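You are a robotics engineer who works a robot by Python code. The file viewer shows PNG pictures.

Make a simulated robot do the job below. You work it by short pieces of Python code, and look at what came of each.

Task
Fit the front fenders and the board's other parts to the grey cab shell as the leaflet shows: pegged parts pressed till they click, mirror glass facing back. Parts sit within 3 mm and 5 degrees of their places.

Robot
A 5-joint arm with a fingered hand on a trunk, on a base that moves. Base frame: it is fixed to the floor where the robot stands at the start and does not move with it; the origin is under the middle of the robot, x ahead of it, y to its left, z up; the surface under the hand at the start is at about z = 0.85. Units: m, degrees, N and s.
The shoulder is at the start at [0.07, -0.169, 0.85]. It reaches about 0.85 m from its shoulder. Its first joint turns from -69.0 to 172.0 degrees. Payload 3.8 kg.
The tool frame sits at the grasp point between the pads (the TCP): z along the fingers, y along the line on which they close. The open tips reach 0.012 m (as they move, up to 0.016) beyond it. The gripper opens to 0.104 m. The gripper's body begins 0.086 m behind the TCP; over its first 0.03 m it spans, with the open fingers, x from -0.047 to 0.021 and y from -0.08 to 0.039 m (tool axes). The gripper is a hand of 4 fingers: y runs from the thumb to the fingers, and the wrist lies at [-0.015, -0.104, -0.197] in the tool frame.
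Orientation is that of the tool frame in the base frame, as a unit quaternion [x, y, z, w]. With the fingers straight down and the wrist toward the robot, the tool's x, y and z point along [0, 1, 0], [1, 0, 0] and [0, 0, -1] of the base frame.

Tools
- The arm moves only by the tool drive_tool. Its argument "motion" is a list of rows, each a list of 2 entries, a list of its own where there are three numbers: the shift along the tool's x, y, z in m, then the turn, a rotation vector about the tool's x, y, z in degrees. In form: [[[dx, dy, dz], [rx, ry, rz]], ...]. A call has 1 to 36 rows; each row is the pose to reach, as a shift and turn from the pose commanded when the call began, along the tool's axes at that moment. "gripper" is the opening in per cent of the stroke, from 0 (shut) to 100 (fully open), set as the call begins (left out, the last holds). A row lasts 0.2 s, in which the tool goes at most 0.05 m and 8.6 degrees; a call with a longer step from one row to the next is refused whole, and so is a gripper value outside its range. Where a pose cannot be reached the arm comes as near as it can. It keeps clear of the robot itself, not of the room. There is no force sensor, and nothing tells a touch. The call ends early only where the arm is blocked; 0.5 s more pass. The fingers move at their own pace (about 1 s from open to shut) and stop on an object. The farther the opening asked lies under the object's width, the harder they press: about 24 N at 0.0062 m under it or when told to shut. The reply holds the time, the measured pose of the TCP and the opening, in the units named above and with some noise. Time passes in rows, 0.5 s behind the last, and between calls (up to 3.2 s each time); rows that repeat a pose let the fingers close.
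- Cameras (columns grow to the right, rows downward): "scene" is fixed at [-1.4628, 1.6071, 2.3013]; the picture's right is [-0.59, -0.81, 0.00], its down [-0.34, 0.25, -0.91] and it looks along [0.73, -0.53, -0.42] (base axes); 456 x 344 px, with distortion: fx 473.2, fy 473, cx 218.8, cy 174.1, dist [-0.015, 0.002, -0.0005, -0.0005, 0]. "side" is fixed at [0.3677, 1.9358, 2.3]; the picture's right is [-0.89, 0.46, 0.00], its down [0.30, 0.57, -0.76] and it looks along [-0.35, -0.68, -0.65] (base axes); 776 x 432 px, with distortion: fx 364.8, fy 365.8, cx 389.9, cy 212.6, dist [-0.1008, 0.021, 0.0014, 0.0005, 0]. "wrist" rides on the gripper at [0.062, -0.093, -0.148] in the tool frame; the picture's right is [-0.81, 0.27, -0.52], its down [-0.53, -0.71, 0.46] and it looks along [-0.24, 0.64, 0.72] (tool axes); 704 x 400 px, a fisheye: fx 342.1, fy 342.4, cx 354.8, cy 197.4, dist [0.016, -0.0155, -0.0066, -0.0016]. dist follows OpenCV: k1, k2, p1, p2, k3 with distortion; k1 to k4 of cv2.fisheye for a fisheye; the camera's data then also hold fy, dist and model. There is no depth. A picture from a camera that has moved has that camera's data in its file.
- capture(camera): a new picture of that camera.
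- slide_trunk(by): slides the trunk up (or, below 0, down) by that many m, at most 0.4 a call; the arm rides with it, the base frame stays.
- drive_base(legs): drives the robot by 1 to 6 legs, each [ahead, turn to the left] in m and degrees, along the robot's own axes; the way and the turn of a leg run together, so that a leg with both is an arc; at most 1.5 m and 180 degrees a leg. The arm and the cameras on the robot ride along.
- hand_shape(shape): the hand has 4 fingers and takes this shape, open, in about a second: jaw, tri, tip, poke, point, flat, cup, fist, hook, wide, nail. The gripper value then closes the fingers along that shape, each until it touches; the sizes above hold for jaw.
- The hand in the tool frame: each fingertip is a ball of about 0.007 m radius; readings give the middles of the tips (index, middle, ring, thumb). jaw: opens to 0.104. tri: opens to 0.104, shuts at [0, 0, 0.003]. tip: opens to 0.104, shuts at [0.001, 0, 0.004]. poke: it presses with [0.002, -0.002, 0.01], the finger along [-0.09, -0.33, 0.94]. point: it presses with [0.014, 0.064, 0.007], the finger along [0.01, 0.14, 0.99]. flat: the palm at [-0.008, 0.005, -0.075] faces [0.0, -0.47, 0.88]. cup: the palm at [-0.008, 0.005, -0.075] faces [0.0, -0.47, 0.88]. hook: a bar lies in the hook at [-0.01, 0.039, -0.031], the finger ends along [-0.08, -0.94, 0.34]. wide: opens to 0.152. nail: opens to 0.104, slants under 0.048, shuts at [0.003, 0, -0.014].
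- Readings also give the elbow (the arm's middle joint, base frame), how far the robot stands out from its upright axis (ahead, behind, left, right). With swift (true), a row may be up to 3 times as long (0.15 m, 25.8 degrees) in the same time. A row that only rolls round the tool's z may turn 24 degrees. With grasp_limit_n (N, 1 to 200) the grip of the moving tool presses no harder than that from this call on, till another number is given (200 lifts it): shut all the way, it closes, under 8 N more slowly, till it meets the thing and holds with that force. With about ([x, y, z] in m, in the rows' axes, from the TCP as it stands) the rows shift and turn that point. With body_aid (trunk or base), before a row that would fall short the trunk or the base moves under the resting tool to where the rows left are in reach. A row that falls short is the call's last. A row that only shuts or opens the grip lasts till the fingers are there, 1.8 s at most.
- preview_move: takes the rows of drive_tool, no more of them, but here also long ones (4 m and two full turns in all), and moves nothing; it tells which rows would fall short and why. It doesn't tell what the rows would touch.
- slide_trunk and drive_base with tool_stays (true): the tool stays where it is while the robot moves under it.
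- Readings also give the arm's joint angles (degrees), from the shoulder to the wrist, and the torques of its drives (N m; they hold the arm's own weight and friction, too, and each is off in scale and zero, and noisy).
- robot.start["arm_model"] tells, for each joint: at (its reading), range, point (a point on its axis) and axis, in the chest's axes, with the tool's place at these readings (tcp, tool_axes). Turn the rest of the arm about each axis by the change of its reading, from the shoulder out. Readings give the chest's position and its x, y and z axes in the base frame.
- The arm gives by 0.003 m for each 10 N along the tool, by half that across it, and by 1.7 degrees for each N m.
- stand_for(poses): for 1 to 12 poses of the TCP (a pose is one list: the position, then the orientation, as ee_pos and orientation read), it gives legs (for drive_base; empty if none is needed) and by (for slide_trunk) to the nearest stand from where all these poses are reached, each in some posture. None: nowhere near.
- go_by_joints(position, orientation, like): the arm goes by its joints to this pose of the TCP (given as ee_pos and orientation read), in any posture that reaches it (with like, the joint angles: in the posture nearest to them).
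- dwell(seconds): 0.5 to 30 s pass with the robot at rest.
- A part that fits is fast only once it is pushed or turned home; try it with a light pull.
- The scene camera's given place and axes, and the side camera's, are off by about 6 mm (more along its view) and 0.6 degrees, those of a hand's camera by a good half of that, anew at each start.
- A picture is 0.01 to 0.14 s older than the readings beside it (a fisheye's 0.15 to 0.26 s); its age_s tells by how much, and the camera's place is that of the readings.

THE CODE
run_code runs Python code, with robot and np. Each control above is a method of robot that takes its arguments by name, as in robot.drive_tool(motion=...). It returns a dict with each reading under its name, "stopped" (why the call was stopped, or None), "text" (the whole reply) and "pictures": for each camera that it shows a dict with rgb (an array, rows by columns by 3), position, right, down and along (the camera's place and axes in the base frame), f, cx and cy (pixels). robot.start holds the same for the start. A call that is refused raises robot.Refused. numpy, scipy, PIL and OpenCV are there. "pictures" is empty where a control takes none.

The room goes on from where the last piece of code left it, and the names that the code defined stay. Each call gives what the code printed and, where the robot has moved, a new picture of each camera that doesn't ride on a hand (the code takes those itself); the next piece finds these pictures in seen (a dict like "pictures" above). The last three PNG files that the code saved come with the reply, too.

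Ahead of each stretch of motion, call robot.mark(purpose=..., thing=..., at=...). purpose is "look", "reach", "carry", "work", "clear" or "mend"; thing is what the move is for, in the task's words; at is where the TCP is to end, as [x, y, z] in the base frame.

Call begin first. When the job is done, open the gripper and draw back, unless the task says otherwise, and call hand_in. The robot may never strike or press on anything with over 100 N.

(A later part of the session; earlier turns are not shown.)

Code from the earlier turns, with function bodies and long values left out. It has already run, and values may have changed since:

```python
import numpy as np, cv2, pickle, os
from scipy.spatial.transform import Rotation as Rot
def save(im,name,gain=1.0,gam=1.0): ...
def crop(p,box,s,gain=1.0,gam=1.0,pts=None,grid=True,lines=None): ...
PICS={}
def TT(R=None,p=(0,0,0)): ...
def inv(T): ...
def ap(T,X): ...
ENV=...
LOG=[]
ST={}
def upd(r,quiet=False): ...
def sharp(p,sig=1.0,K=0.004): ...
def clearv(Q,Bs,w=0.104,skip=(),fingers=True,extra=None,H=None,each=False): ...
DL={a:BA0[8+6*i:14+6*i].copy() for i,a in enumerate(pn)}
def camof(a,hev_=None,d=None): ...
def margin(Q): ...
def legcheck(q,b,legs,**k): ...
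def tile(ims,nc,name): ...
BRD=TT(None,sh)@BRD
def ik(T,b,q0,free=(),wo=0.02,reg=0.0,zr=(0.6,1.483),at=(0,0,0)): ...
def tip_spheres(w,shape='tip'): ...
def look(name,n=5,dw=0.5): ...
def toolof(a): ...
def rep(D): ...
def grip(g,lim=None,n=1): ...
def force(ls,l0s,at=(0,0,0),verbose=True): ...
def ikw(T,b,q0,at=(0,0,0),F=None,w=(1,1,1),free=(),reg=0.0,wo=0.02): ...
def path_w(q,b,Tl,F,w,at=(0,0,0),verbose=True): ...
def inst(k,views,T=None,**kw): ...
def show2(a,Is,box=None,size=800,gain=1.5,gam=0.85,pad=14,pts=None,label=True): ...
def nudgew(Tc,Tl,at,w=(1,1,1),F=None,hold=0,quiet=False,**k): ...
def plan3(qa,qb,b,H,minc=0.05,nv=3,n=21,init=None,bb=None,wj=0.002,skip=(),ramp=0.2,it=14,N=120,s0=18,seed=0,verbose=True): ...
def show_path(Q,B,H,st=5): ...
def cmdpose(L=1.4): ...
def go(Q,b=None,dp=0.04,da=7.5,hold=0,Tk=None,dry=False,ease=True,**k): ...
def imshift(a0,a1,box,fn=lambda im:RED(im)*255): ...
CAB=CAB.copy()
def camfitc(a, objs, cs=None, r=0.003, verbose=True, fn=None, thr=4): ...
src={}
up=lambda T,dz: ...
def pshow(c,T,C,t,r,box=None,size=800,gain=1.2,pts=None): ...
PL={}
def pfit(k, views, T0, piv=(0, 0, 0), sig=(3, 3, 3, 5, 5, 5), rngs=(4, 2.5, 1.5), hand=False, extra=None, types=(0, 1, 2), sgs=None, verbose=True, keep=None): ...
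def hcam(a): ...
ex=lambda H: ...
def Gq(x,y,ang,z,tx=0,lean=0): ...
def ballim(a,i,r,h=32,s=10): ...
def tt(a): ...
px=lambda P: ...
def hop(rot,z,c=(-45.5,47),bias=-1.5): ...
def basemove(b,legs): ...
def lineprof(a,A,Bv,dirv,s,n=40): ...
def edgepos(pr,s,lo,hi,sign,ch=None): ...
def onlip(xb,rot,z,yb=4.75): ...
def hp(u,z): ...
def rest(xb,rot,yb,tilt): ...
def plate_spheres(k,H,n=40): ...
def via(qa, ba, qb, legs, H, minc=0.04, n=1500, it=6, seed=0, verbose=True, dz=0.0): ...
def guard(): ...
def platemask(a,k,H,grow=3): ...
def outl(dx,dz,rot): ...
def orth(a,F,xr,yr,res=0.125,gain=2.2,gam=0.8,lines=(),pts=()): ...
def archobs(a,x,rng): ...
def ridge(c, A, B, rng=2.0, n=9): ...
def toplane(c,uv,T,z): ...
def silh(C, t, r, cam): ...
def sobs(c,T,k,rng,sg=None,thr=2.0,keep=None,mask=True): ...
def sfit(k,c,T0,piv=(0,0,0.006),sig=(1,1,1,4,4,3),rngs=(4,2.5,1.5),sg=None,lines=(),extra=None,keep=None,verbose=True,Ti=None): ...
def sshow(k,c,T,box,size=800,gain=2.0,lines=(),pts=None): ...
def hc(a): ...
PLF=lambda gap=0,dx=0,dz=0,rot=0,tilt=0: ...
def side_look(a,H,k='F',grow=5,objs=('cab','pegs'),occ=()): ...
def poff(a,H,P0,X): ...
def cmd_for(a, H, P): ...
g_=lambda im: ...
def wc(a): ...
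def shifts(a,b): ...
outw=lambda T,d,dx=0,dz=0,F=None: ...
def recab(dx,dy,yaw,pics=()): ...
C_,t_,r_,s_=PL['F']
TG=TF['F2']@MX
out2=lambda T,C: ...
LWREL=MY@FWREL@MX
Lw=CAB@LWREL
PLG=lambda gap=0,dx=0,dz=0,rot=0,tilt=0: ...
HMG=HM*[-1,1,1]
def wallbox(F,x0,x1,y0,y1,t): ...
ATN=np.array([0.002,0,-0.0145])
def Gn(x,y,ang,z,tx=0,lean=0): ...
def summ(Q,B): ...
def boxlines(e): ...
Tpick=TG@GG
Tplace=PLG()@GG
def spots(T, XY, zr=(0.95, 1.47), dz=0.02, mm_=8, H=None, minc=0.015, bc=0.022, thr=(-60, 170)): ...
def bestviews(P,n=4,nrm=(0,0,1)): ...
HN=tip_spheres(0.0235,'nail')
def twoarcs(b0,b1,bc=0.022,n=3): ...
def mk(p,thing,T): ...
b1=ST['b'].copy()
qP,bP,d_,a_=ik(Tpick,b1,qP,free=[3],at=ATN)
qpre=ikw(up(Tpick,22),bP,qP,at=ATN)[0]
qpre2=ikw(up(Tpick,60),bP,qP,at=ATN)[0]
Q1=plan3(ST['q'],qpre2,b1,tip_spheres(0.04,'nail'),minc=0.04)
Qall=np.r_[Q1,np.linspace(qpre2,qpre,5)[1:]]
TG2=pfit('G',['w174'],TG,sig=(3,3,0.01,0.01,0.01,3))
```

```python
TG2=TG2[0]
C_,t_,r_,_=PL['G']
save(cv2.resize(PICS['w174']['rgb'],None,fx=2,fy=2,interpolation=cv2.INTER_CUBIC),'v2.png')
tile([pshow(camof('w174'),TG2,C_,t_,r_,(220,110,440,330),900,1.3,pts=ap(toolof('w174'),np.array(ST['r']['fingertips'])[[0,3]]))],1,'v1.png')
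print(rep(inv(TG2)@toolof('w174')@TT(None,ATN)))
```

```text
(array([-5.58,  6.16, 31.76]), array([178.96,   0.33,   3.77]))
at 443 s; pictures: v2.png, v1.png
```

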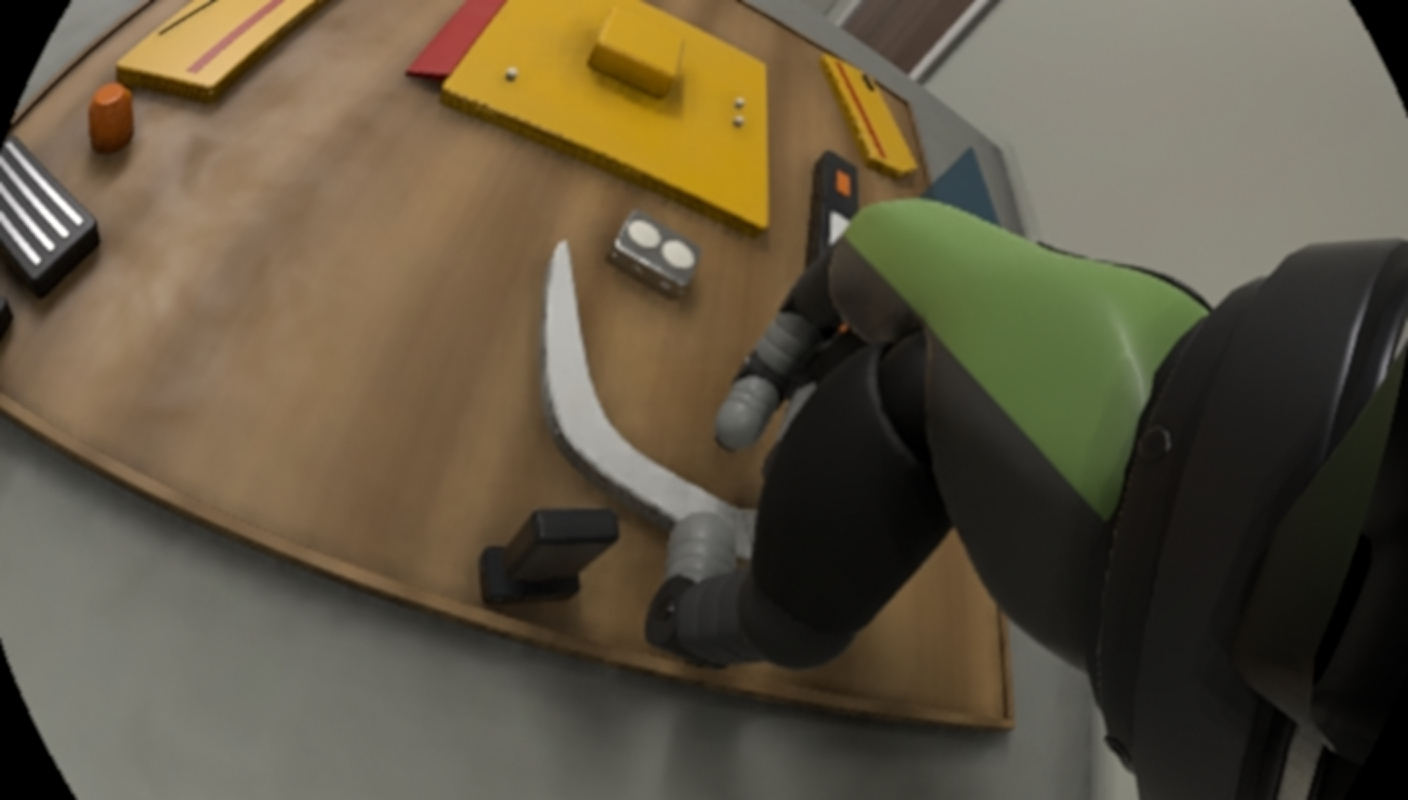

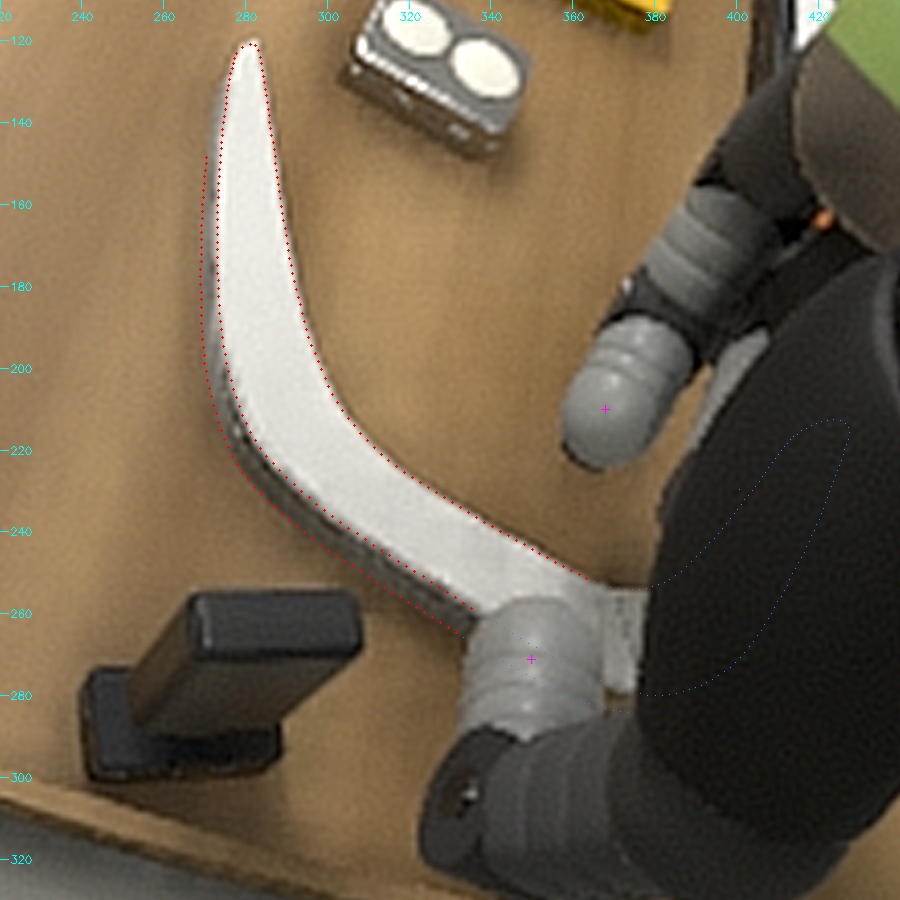

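```python
Tc=cmdpose(); ST['bb']=ST['b'].copy(); base_=LOG[-2:]
GGz=lambda z,x=-5.5,y=2.0: Gn(x,y,178.3,z)
Tc=nudgew(Tc,[cmd_for('w174',inv(GGz(z)),TG2) for z in (22,13,9,7.0)],ATN,w=(1,1,1),F=BRD)
look('w175'); print(ST['r']['fingertips'])
n_=camfitc('w175',['roof','panel','grille','hl2'],verbose=False); print(DL['w175']*1000)
TG3=pfit('G',['w175'],TG2,sig=(3,3,0.01,0.01,0.01,3))[0]
print(rep(inv(TG3)@toolof('w175')@TT(None,ATN))); force(LOG[-2:],base_,ATN)
tile([pshow(camof('w175'),TG3,C_,t_,r_,(220,110,440,330),900,1.3,pts=ap(toolof('w175'),np.array(ST['r']['fingertips'])[[0,3]]))],1,'v1.png')
```

```text
end q [-53.8  98.2  50.8  54.6  77.1] mm 0.00 deg [-0.05 -0.08 -0.05]
nudge t 444.2 None w 0.0237 tq [ 4.13  9.53 -1.   -0.04 -0.02] []
[[0.0021, 0.0191, -0.0134], [-0.009, -0.0041, -0.0473], [-0.0251, -0.0062, -0.0548], [0.002, -0.0196, -0.015]]
[-0.4853 -0.2746  1.0317  0.5351 -2.2804  0.4875]
 pfit G ['w175'] n 220 med 0.15 score 194 d [ 0.03 -1.5  -0.    0.    0.    0.51] sd [0.16 0.06 0.01 0.01 0.01 0.15]
(array([-5.31,  0.09,  6.59]), array([-179.64,    3.53,    0.39]))
t 444.7 hand pushes (cab axes) [ 0.6 -0.5 -5. ] res [-0.22  0.15 -0.03 -0.02  0.03]
at 445 s; pictures: scene, side, v1.png
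```

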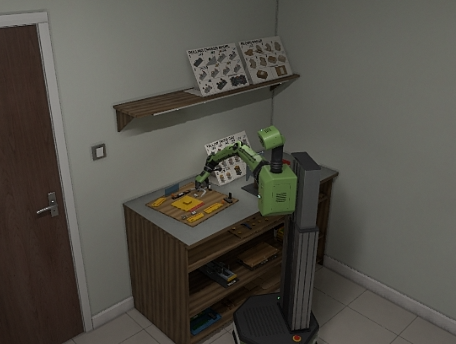

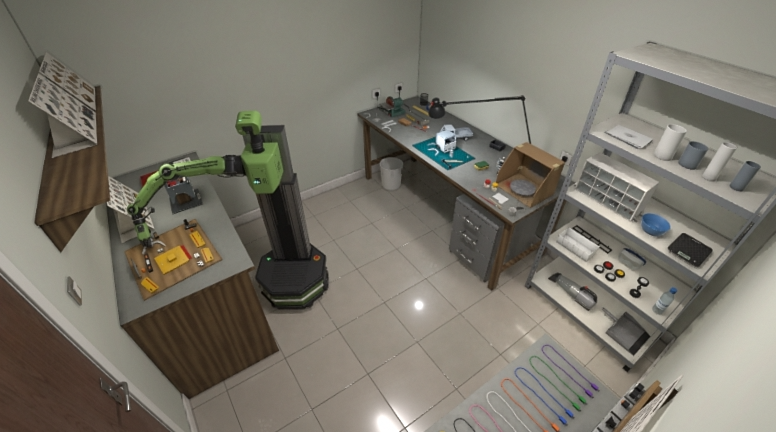

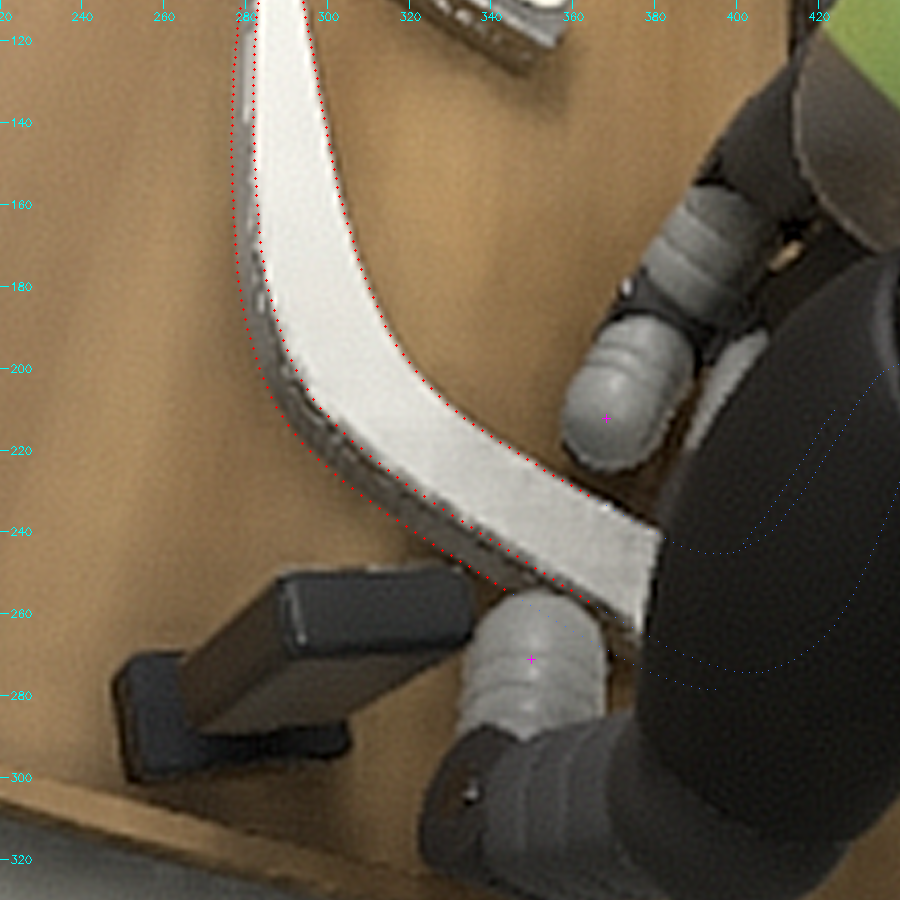

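```python
grip(0,5)
look('w176',dw=0)
for k in ['p_F20','p_F21','p_F22']: ENV.pop(k,None)
mk('carry','left front fender',Tplace)
Tc=nudgew(Tc,[up(Tc,4),up(Tc,10)],ATN,w=(1,1,1),F=BRD)
look('w177'); print(ST['r']['fingertips'])
H0_=inv(toolof('w175'))@TG3
Hs={}
for a in ['w176','w177']:
    Hs[a]=pfit('G',[a],H0_,piv=(-0.005,0,0.004),sig=(3,3,1,6,6,6),hand=True)[0]; print(a,(ap(Hs[a],[-0.0055,0.0018,0])*1000).round(1))
tile([pshow(hcam(a),Hs[a],C_,t_,r_,(240,80,440,330),900,1.3) for a in Hs],2,'v1.png')
```

```text
grip t 445.4 w 0.0144 tips [0.0027, 0.0129, -0.0145] [0.0033, -0.0152, -0.0144] None
end q [-53.6  98.7  49.1  57.7  77.9] mm 0.00 deg [0.68 1.1  0.67]
nudge t 446.8 None w 0.0092 tq [ 5.65 11.44 -0.74  0.39  0.03] []
[[0.0024, 0.0103, -0.0131], [-0.0091, -0.0028, -0.0569], [-0.0251, -0.005, -0.0644], [0.0039, -0.014, -0.0148]]
 pfit G ['w176'] n 210 med 0.14 score 186 d [ 0.11 -1.35 -0.86 -0.46  0.47 -0.08] sd [0.23 0.71 0.93 0.57 0.47 0.31]
w176 [ 1.9 -0.3 -7. ]
 pfit G ['w177'] n 186 med 0.12 score 171 d [ 0.09  0.33 -0.03  3.63  1.28  0.61] sd [0.24 0.59 0.75 0.51 0.41 0.29]
w177 [ 1.7 -2.2 -8. ]
at 447 s; pictures: scene, side, v1.png
```

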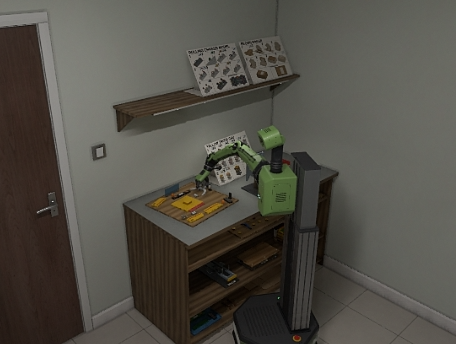

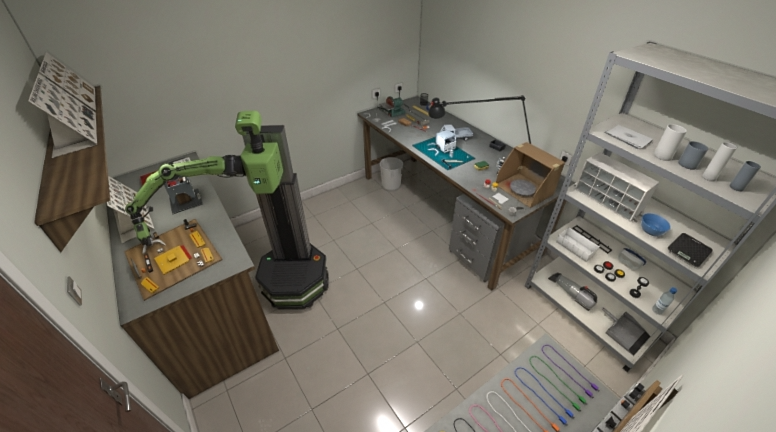

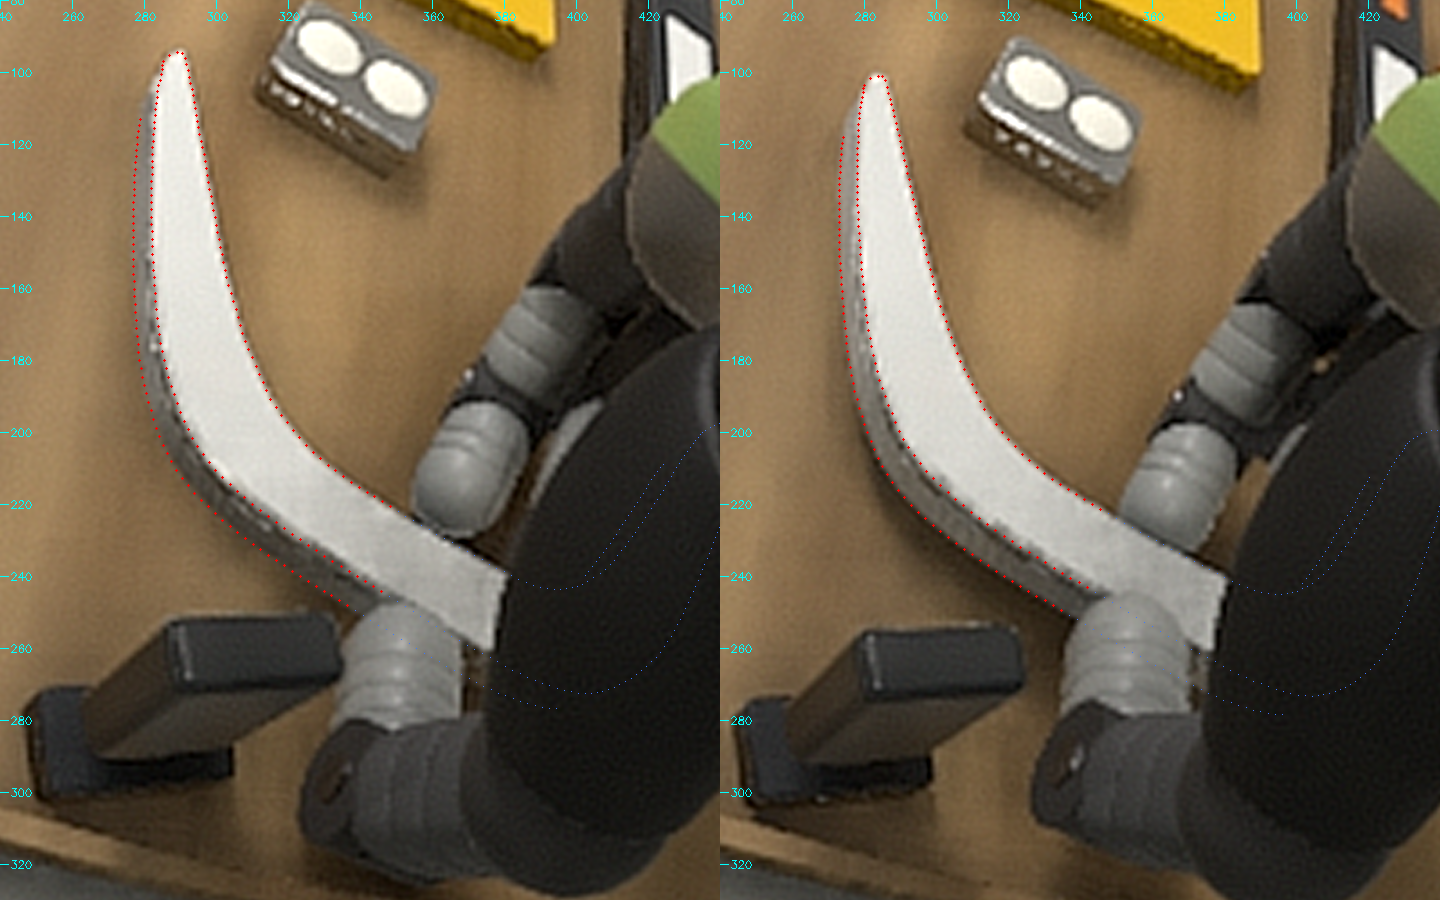

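```python
look('w178',dw=1.0); print(ST['r']['fingertips'],ST['r']['gripper_width'])
a='w178'; Hs[a]=pfit('G',[a],H0_,piv=(-0.005,0,0.004),sig=(3,3,1,9,6,6),hand=True)[0]; print(a,(ap(Hs[a],[-0.0055,0.0018,0])*1000).round(1))
n_=camfitc('w178',['roof','panel','grille','hl2'],verbose=False)
print('heights of back: bar, front tip, rear tip',(ap(inv(TG3)@toolof(a)@Hs[a],np.array([[0,0,0],[62,-62,0],[-56,-60,0]])/1000)[:,2]*1000).round(1))
print(imshift('w177','w178',(272,95,300,125),fn=g_),imshift('w177','w178',(275,185,335,240),fn=g_))
tile([pshow(hcam(a),Hs[a],C_,t_,r_,(240,80,440,330),900,1.3) for a in ('w177','w178')],2,'v1.png')
```

```text
[[0.0024, 0.0103, -0.0131], [-0.0091, -0.0028, -0.0569], [-0.0251, -0.005, -0.0644], [0.0039, -0.014, -0.0148]] 0.0092
 pfit G ['w178'] n 187 med 0.11 score 171 d [ 0.11  0.32 -0.07  3.62  1.26  0.6 ] sd [0.23 0.59 0.75 0.5  0.4  0.29]
w178 [ 1.8 -2.2 -8. ]
heights of back: bar, front tip, rear tip [10.4  7.1  7.4]
(array([-0., -0.]), 1.0) (array([-0., -0.]), 1.0)
at 448 s; pictures: scene, side, v1.png
```

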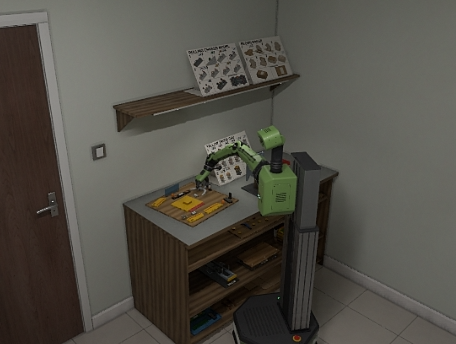

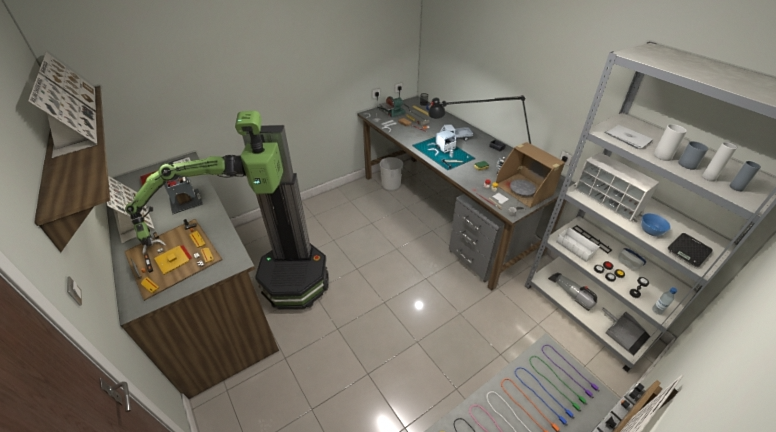

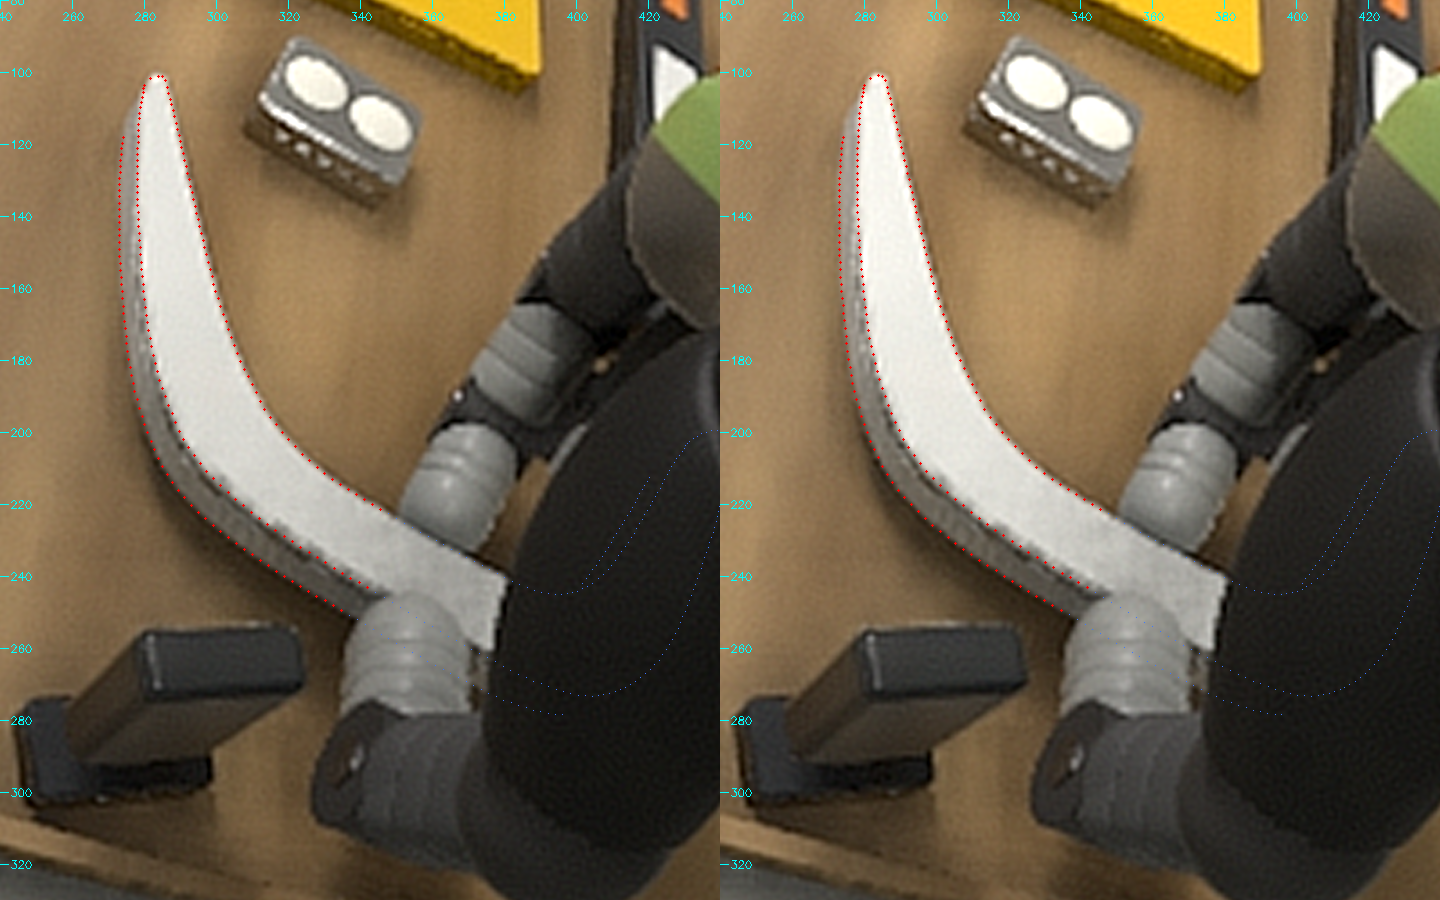

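```python
HG=Hs['w178']; ATg=ap(HG,HMG); Lw[:]=CAB@LWREL
b1=ST['b'].copy(); HNG=np.r_[tip_spheres(0.011,'nail'),plate_spheres('G',HG)]
Tplace=PLG(3)@inv(HG)
for z in (1.44,1.455,1.47):
    qL,bL,d_,a_=ik(Tplace,[b1[0],b1[1],53,z],[-12,38,77,-103,-45],free=[2],at=ATg); print(qL,bL,d_,a_,margin(qL))
```

```text
[  -8.7304   38.5335   84.4803 -108.3938  -47.8657] [ 0.2029  0.0152 48.7653  1.44  ] 1.195827321860277e-11 5.407378012767607e-11 [6.6062]
[  -9.041    37.9285   81.4105 -105.7124  -46.7758] [ 0.2029  0.0152 49.7994  1.455 ] 2.989366980140908e-13 1.0993072391416915e-14 [9.2876]
[  -9.2214   37.3166   78.1315 -102.9465  -45.719 ] [ 0.2029  0.0152 50.8878  1.47  ] 2.7336071744532854e-13 3.309924072943277e-14 [12.0535]
at 448 s; pictures: none, as the robot has not moved
```

```python
qc=ST['q'].copy(); dzT=1.458-b1[3]
Bs=np.array([b1+[0,0,0,dzT*u] for u in np.linspace(0.05,1,12)]); print(clearv(np.tile(qc,(12,1)),Bs,H=HNG,each=True))
b2=b1+[0,0,0,dzT]; print(legcheck(qc,b2,[[0,50.0-b1[2]]],H=HNG))
upd(robot.slide_trunk(by=round(float(dzT),4)))
upd(robot.drive_base(legs=[[0,round(float(50.0-b1[2]),2)]]))
b2=ST['b'].copy()
qL,_,d_,e_=ikw(Tplace,b2,qL,at=ATg,w=(1,3,3)); print(qL,d_,e_)
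Qin=path_w(qL,b2,[PLG(g)@inv(HG) for g in (8,20,35,60)],CAB,(1,3,3),at=ATg)[::-1]
Q1=plan3(ST['q'],Qin[0],b2,HNG,minc=0.05); show_path(Q1,b2,HNG,5)
```

```text
{'bench': 0.025, 'shelf': 0.0492, 'leaf': 0.0367, 'board': 0.0184, 'p_bumper': 0.019, 'p_hl2': 0.0195, 'p_roof': 0.0547, 'p_m2': 0.0101}
({'shelf': 0.0492}, 0.027, array([ 0.2029,  0.0152, 50.    ,  1.458 ]))
t 451.9 stop None tcp [0.939, 0.065, 1.1269] q [-53.6  98.6  49.2  57.4  77.9] b [ 0.2028  0.013  65.1904  1.4564] w 0.0092 tq [ 6.67 11.28 -1.34  0.51  0.1 ]
t 453.7 stop None tcp [0.926, -0.1269, 1.1277] q [-53.6  98.7  49.2  57.4  78. ] b [ 0.2025  0.0126 50.2377  1.4566] w 0.0092 tq [ 6.18 11.58 -1.29  0.46  0.03]
[  -9.0152   37.831    80.9256 -105.5956  -46.4724] 8.841071572567274e-05 [-0.1363 -0.0032  0.0042]
end q [  -4.3   34.1   84.  -109.   -47.2] mm 0.00 deg [ 5.56  0.15 -0.19]
plan cost 0.83 len 0.34 (direct 0.25) minclear 0.055 mid 0.057 margin 6 self 0.115
[[ -54.      99.      49.      57.      78.       0.927   -0.128    1.128    0.082]
 [ -50.      96.      64.      35.      73.       0.934   -0.085    1.089    0.07 ]
 [ -45.      88.      76.      11.      58.       0.934   -0.077    1.052    0.06 ]
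 [ -39.      77.      87.     -14.      40.       0.922   -0.085    1.024    0.059]
 [ -32.      66.      95.     -37.      22.       0.896   -0.096    1.007    0.057]
 [ -26.      56.     100.     -59.       5.       0.86    -0.108    0.999    0.075]
 [ -19.      48.     101.     -79.     -11.       0.82    -0.12     0.996    0.062]
 [ -12.      41.      96.     -96.     -27.       0.779   -0.135    0.989    0.056]
 [  -4.      34.      84.    -109.     -47.       0.733   -0.146    0.969    0.057]]
len 0.34 {'bench': 0.055, 'leaf': 0.0583, 'c_floor': 0.058, 'c_sideL': 0.0574, 'p_m1': 0.0593, 'p_m2': 0.0573} self 0.115 margin 6
at 454 s; pictures: scene, side
```

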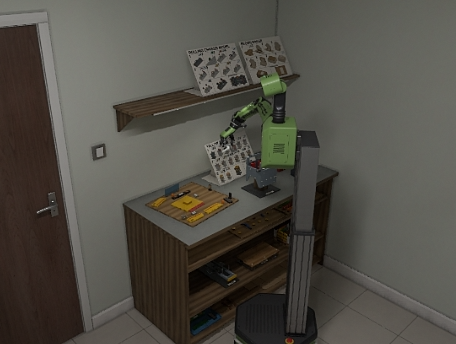

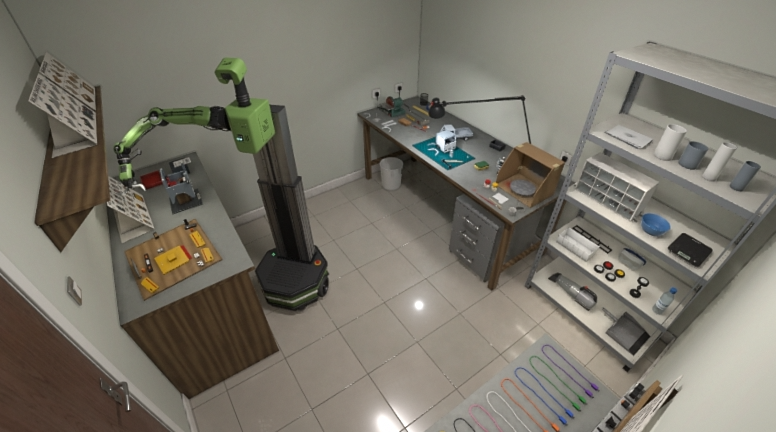

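```python
Qall=np.r_[Q1,Qin[1:2]]; print(Qin.round(0))
Qd=path_w(Qin[0],b2,[PLG(g)@inv(HG) for g in (52,43,35)],CAB,(1,3,3),at=ATg)
Tc=go(np.r_[Q1,Qd[1:]],b2,da=6.5)
side_look('w179',HG,k='G',objs=('cab','pegs'))
def poffL(a,H,P0=None,X=None,F=None):
    F=Lw if F is None else F; P0=PLG() if P0 is None else P0; X=HMG if X is None else X; D=inv(P0)@toolof(a)@H; R=F[:3,:3].T@P0[:3,:3]; o=(R@(ap(D,X)-X)*1000); r=(R@np.degrees(Rot.from_matrix(D[:3,:3]).as_rotvec())); print(a,'offset (x, up, out) mm',o.round(2),'deg',r.round(2)); return o,r
poffL('w179',HG)
save(cv2.resize(PICS['w179']['rgb'],None,fx=2,fy=2,interpolation=cv2.INTER_CUBIC),'v2.png',1.5)
tile([show2('w179',[inst('cab',['w179']),inst('pegs',['w179'])],(130,90,450,400),1100,2.0)],1,'v1.png')
```

```text
[[  -4.   34.   84. -109.  -47.]
 [  -6.   36.   83. -108.  -47.]
 [  -8.   37.   82. -107.  -47.]
 [  -9.   38.   81. -106.  -47.]
 [  -9.   38.   81. -106.  -46.]]
end q [  -6.4   35.8   82.8 -107.7  -46.9] mm 0.00 deg [ 3.01  0.08 -0.1 ]
rows 23 t 458.6 None q [  -6.6   35.9   83.  -107.8  -46.7] w 0.0089 tq [ 4.26 10.22  6.15 -0.25  0.02] err [ 0.07 -0.5   0.83] []
cam w179 coarse 0.74 [-1.7 -1.7  0.1 -3.9  0.2 -2.4] [382, 142]
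w179 offset (x, up, out) mm [ 0.66  0.77 35.26] deg [-2.79 -0.02 -0.22]
at 459 s; pictures: scene, side, v2.png, v1.png
```

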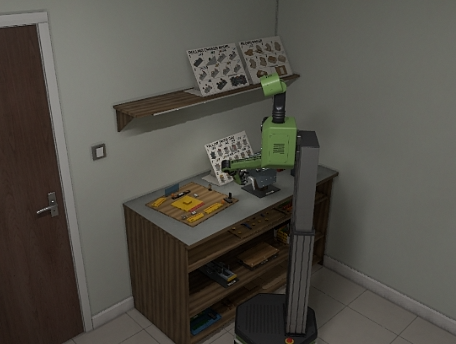

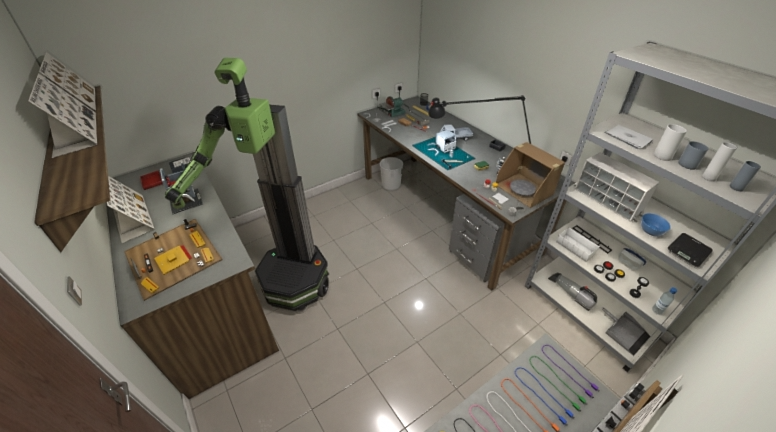

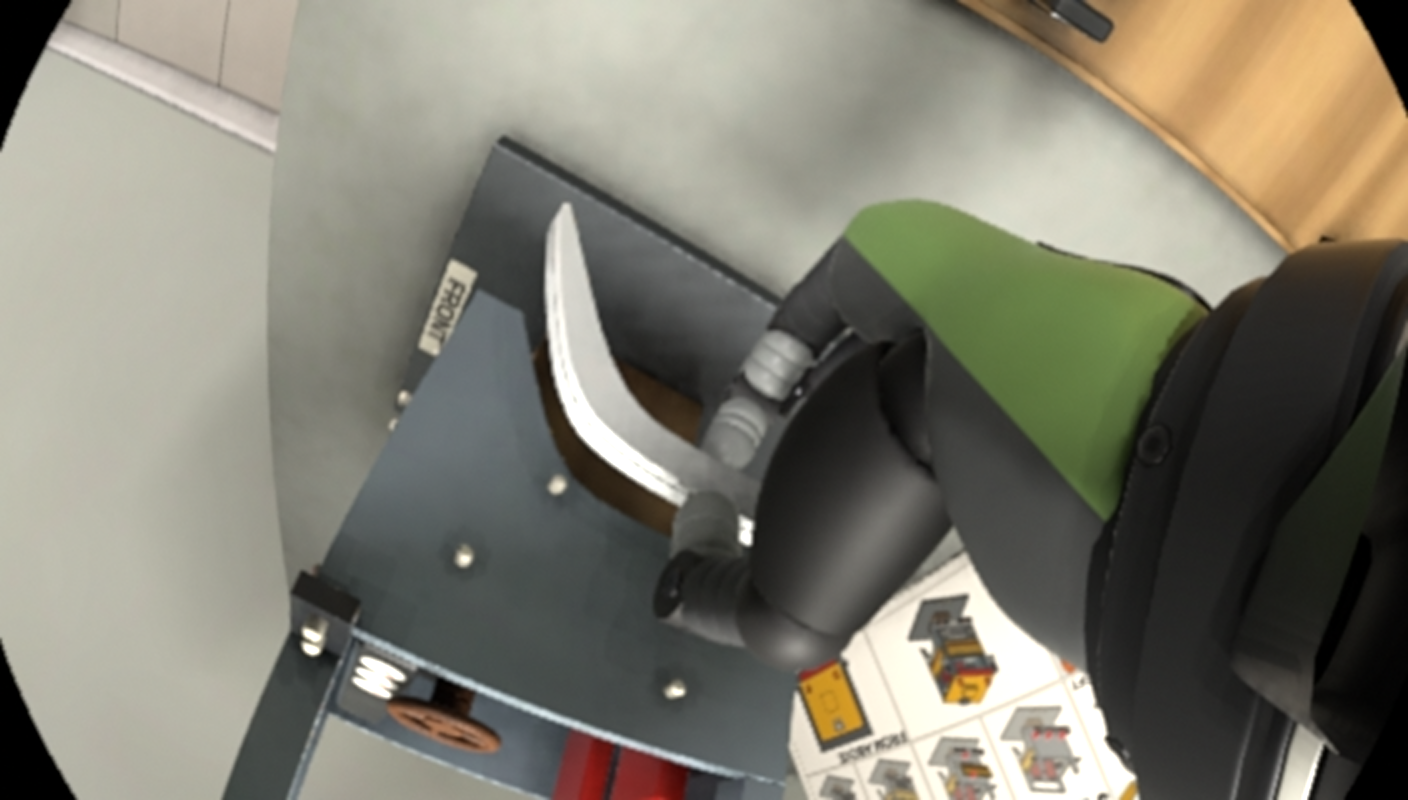

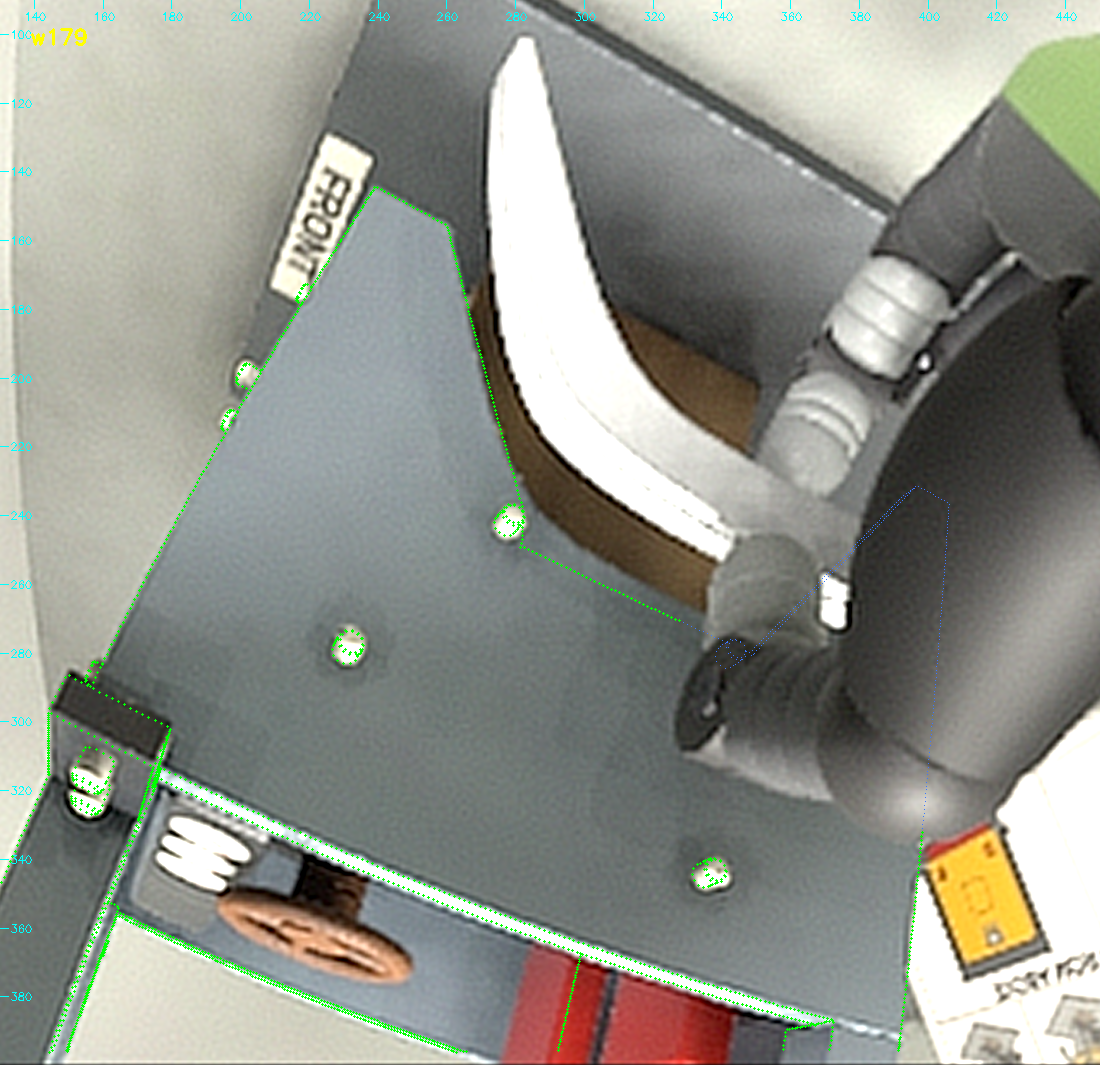

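```python
HG1=sfit('G',hc('w179'),HG,piv=(-0.005,0,0.004),sig=(0.7,0.4,0.4,2,2,2))
poffL('w179',HG1)
base_=LOG[-2:]
Tc=nudgew(Tc,[cmd_for('w179',HG,PLG(g)) for g in (24,14,8,6.5)],ATg,w=(1,3,3))
side_look('w180',HG,k='G')
poffL('w180',HG)
HG2=sfit('G',hc('w180'),HG,piv=(-0.005,0,0.004),sig=(0.7,0.4,0.4,2,2,2),sg=[-.33]*3)
poffL('w180',HG2); force(LOG[-2:],base_,ATg)
tile([sshow('G',hc('w180'),HG,(240,80,400,290),950,1.3),show2('w180',[inst('cab',['w180']),inst('pegs',['w180'])],(130,80,450,400),950,1.6)],2,'v1.png')
```

```text
sfit n 143 med 0.12 line  d [-0.07  0.61  0.13  0.61 -0.62  0.4 ] sd [0.23 0.34 0.41 0.66 0.5  0.29]
w179 offset (x, up, out) mm [ 0.65  1.49 35.45] deg [-2.21 -0.65  0.19]
end q [  -8.4   37.5   80.6 -105.7  -46.8] mm 0.00 deg [-0.05 -0.    0.  ]
nudge t 460.3 None w 0.0098 tq [ 3.61 11.01  5.4  -0.29 -0.09] []
cam w180 coarse 0.75 [-1.   0.7  0.6 -3.4  1.3 -2.7] [411, 115]
w180 offset (x, up, out) mm [ 0.33 -1.01  6.68] deg [-0.04 -0.01  0.3 ]
 sfit n 77 med 0.20 line  d [-0.73  0.15  0.12 -0.09 -1.49 -1.93] sd [0.66 0.36 0.4  1.34 1.02 0.99]
w180 offset (x, up, out) mm [-0.31 -1.17  7.05] deg [-0.17 -1.5  -1.63]
t 460.8 hand pushes (cab axes) [ 0.6 -2.2  0.2] res [ 0.19 -0.   -0.16 -0.01  0.01]
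at 461 s; pictures: scene, side, v1.png
```

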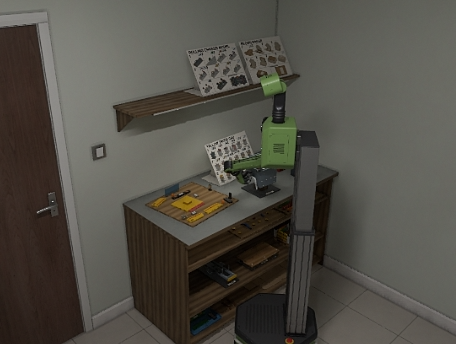

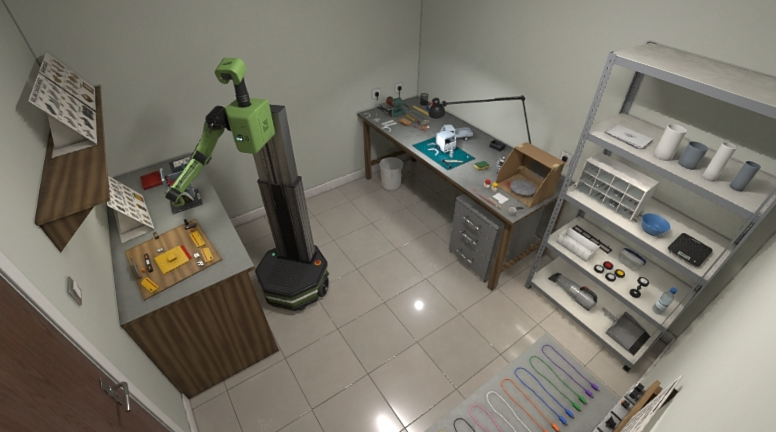

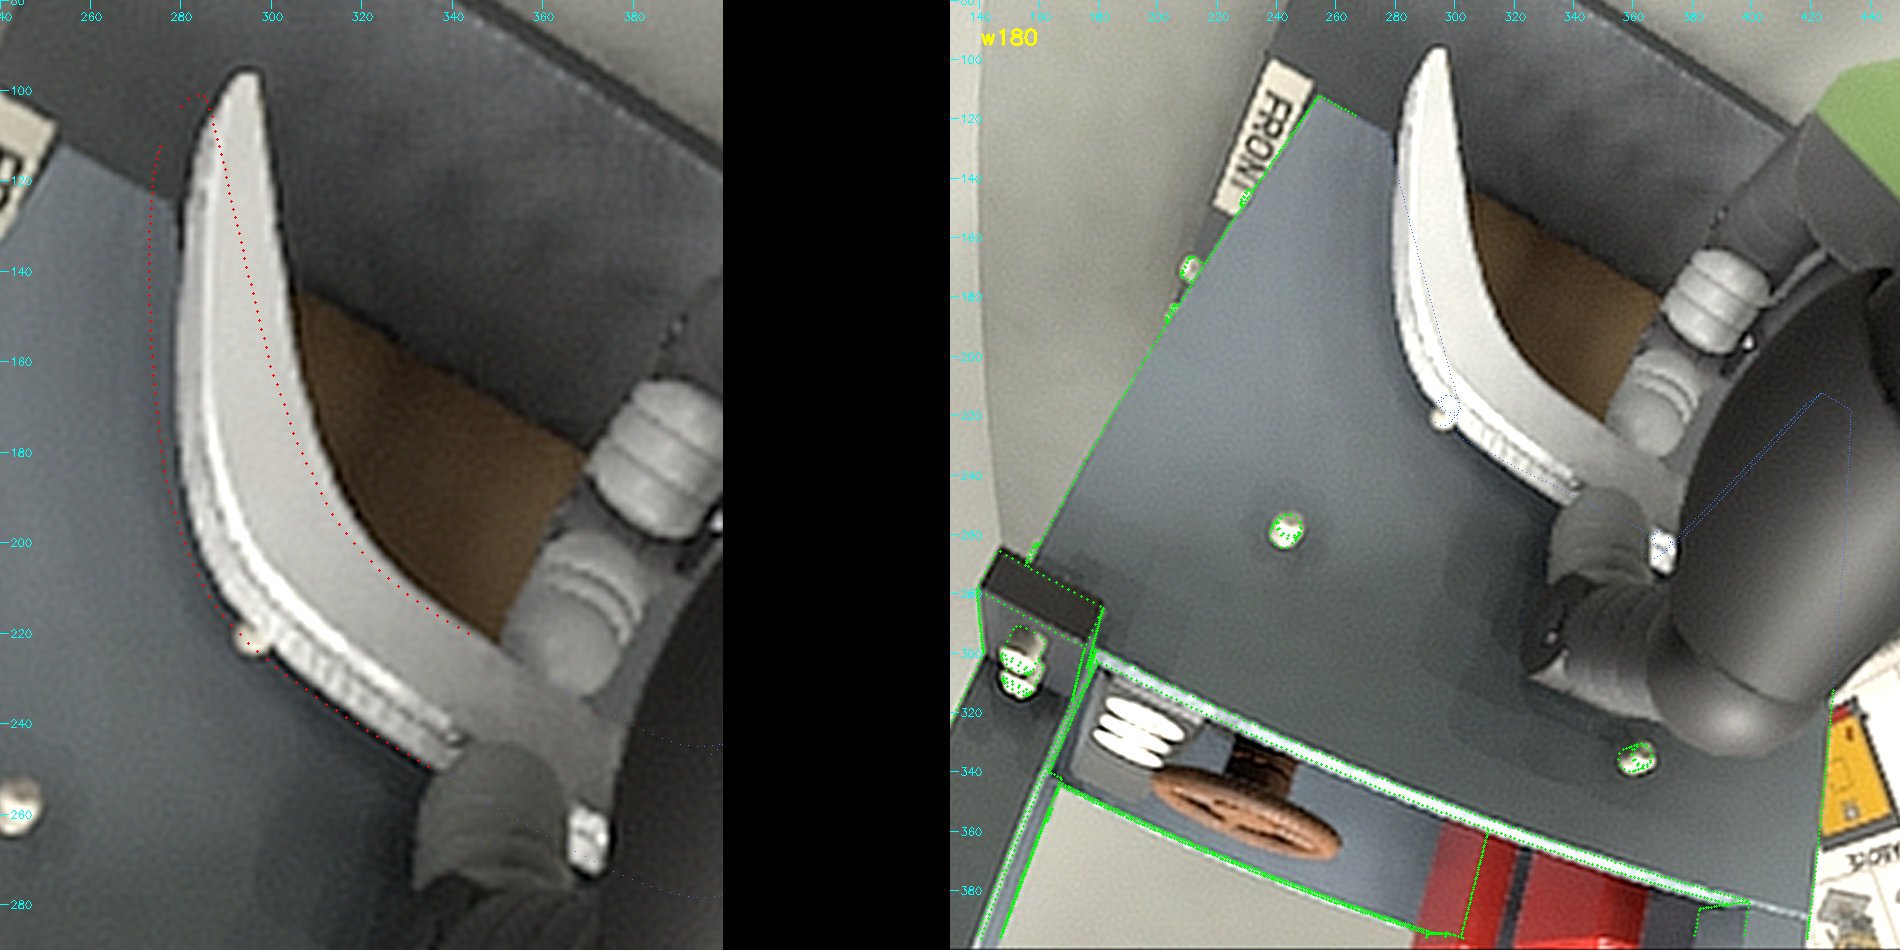

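```python
HG2=sfit('G',hc('w180'),HG,piv=(-0.005,0,0.004),sig=(1.5,1,0.6,8,10,8),rngs=(12,8,5,3,2,1.5),sg=[-.33]*3)
poffL('w180',HG2)
for l in LOG[-5:]: print(l['t'],l['gripper_width'],l['fingertips'][0],l['fingertips'][3])
tile([sshow('G',hc('w179'),HG1,(260,80,410,330),950,1.0),sshow('G',hc('w180'),HG2,(260,80,410,330),950,1.3)],2,'v1.png')
tile([crop(sharp(PICS[a]),(315,185,395,315),7,g,0.8) for a,g in (('w178',1.3),('w179',1.5),('w180',1.7))],3,'v2.png')
```

```text
sfit n 143 med 0.12 line  d [ 0.71  0.24  0.08 -2.67 -0.44 -4.26] sd [0.23 0.37 0.48 0.68 0.6  0.26]
w180 offset (x, up, out) mm [ 1.01 -1.67  6.86] deg [-2.72 -0.38 -3.96]
453.7 0.0092 [0.0024, 0.0103, -0.0131] [0.0039, -0.014, -0.0148]
458.6 0.0089 [0.0024, 0.0103, -0.0131] [0.0039, -0.014, -0.0148]
459.1 0.0089 [0.0024, 0.0103, -0.0131] [0.0039, -0.014, -0.0148]
460.3 0.0098 [0.0039, 0.0105, -0.0142] [0.0036, -0.0137, -0.0148]
460.8 0.0098 [0.0039, 0.0105, -0.0142] [0.0036, -0.0137, -0.0148]
at 461 s; pictures: v1.png, v2.png
```

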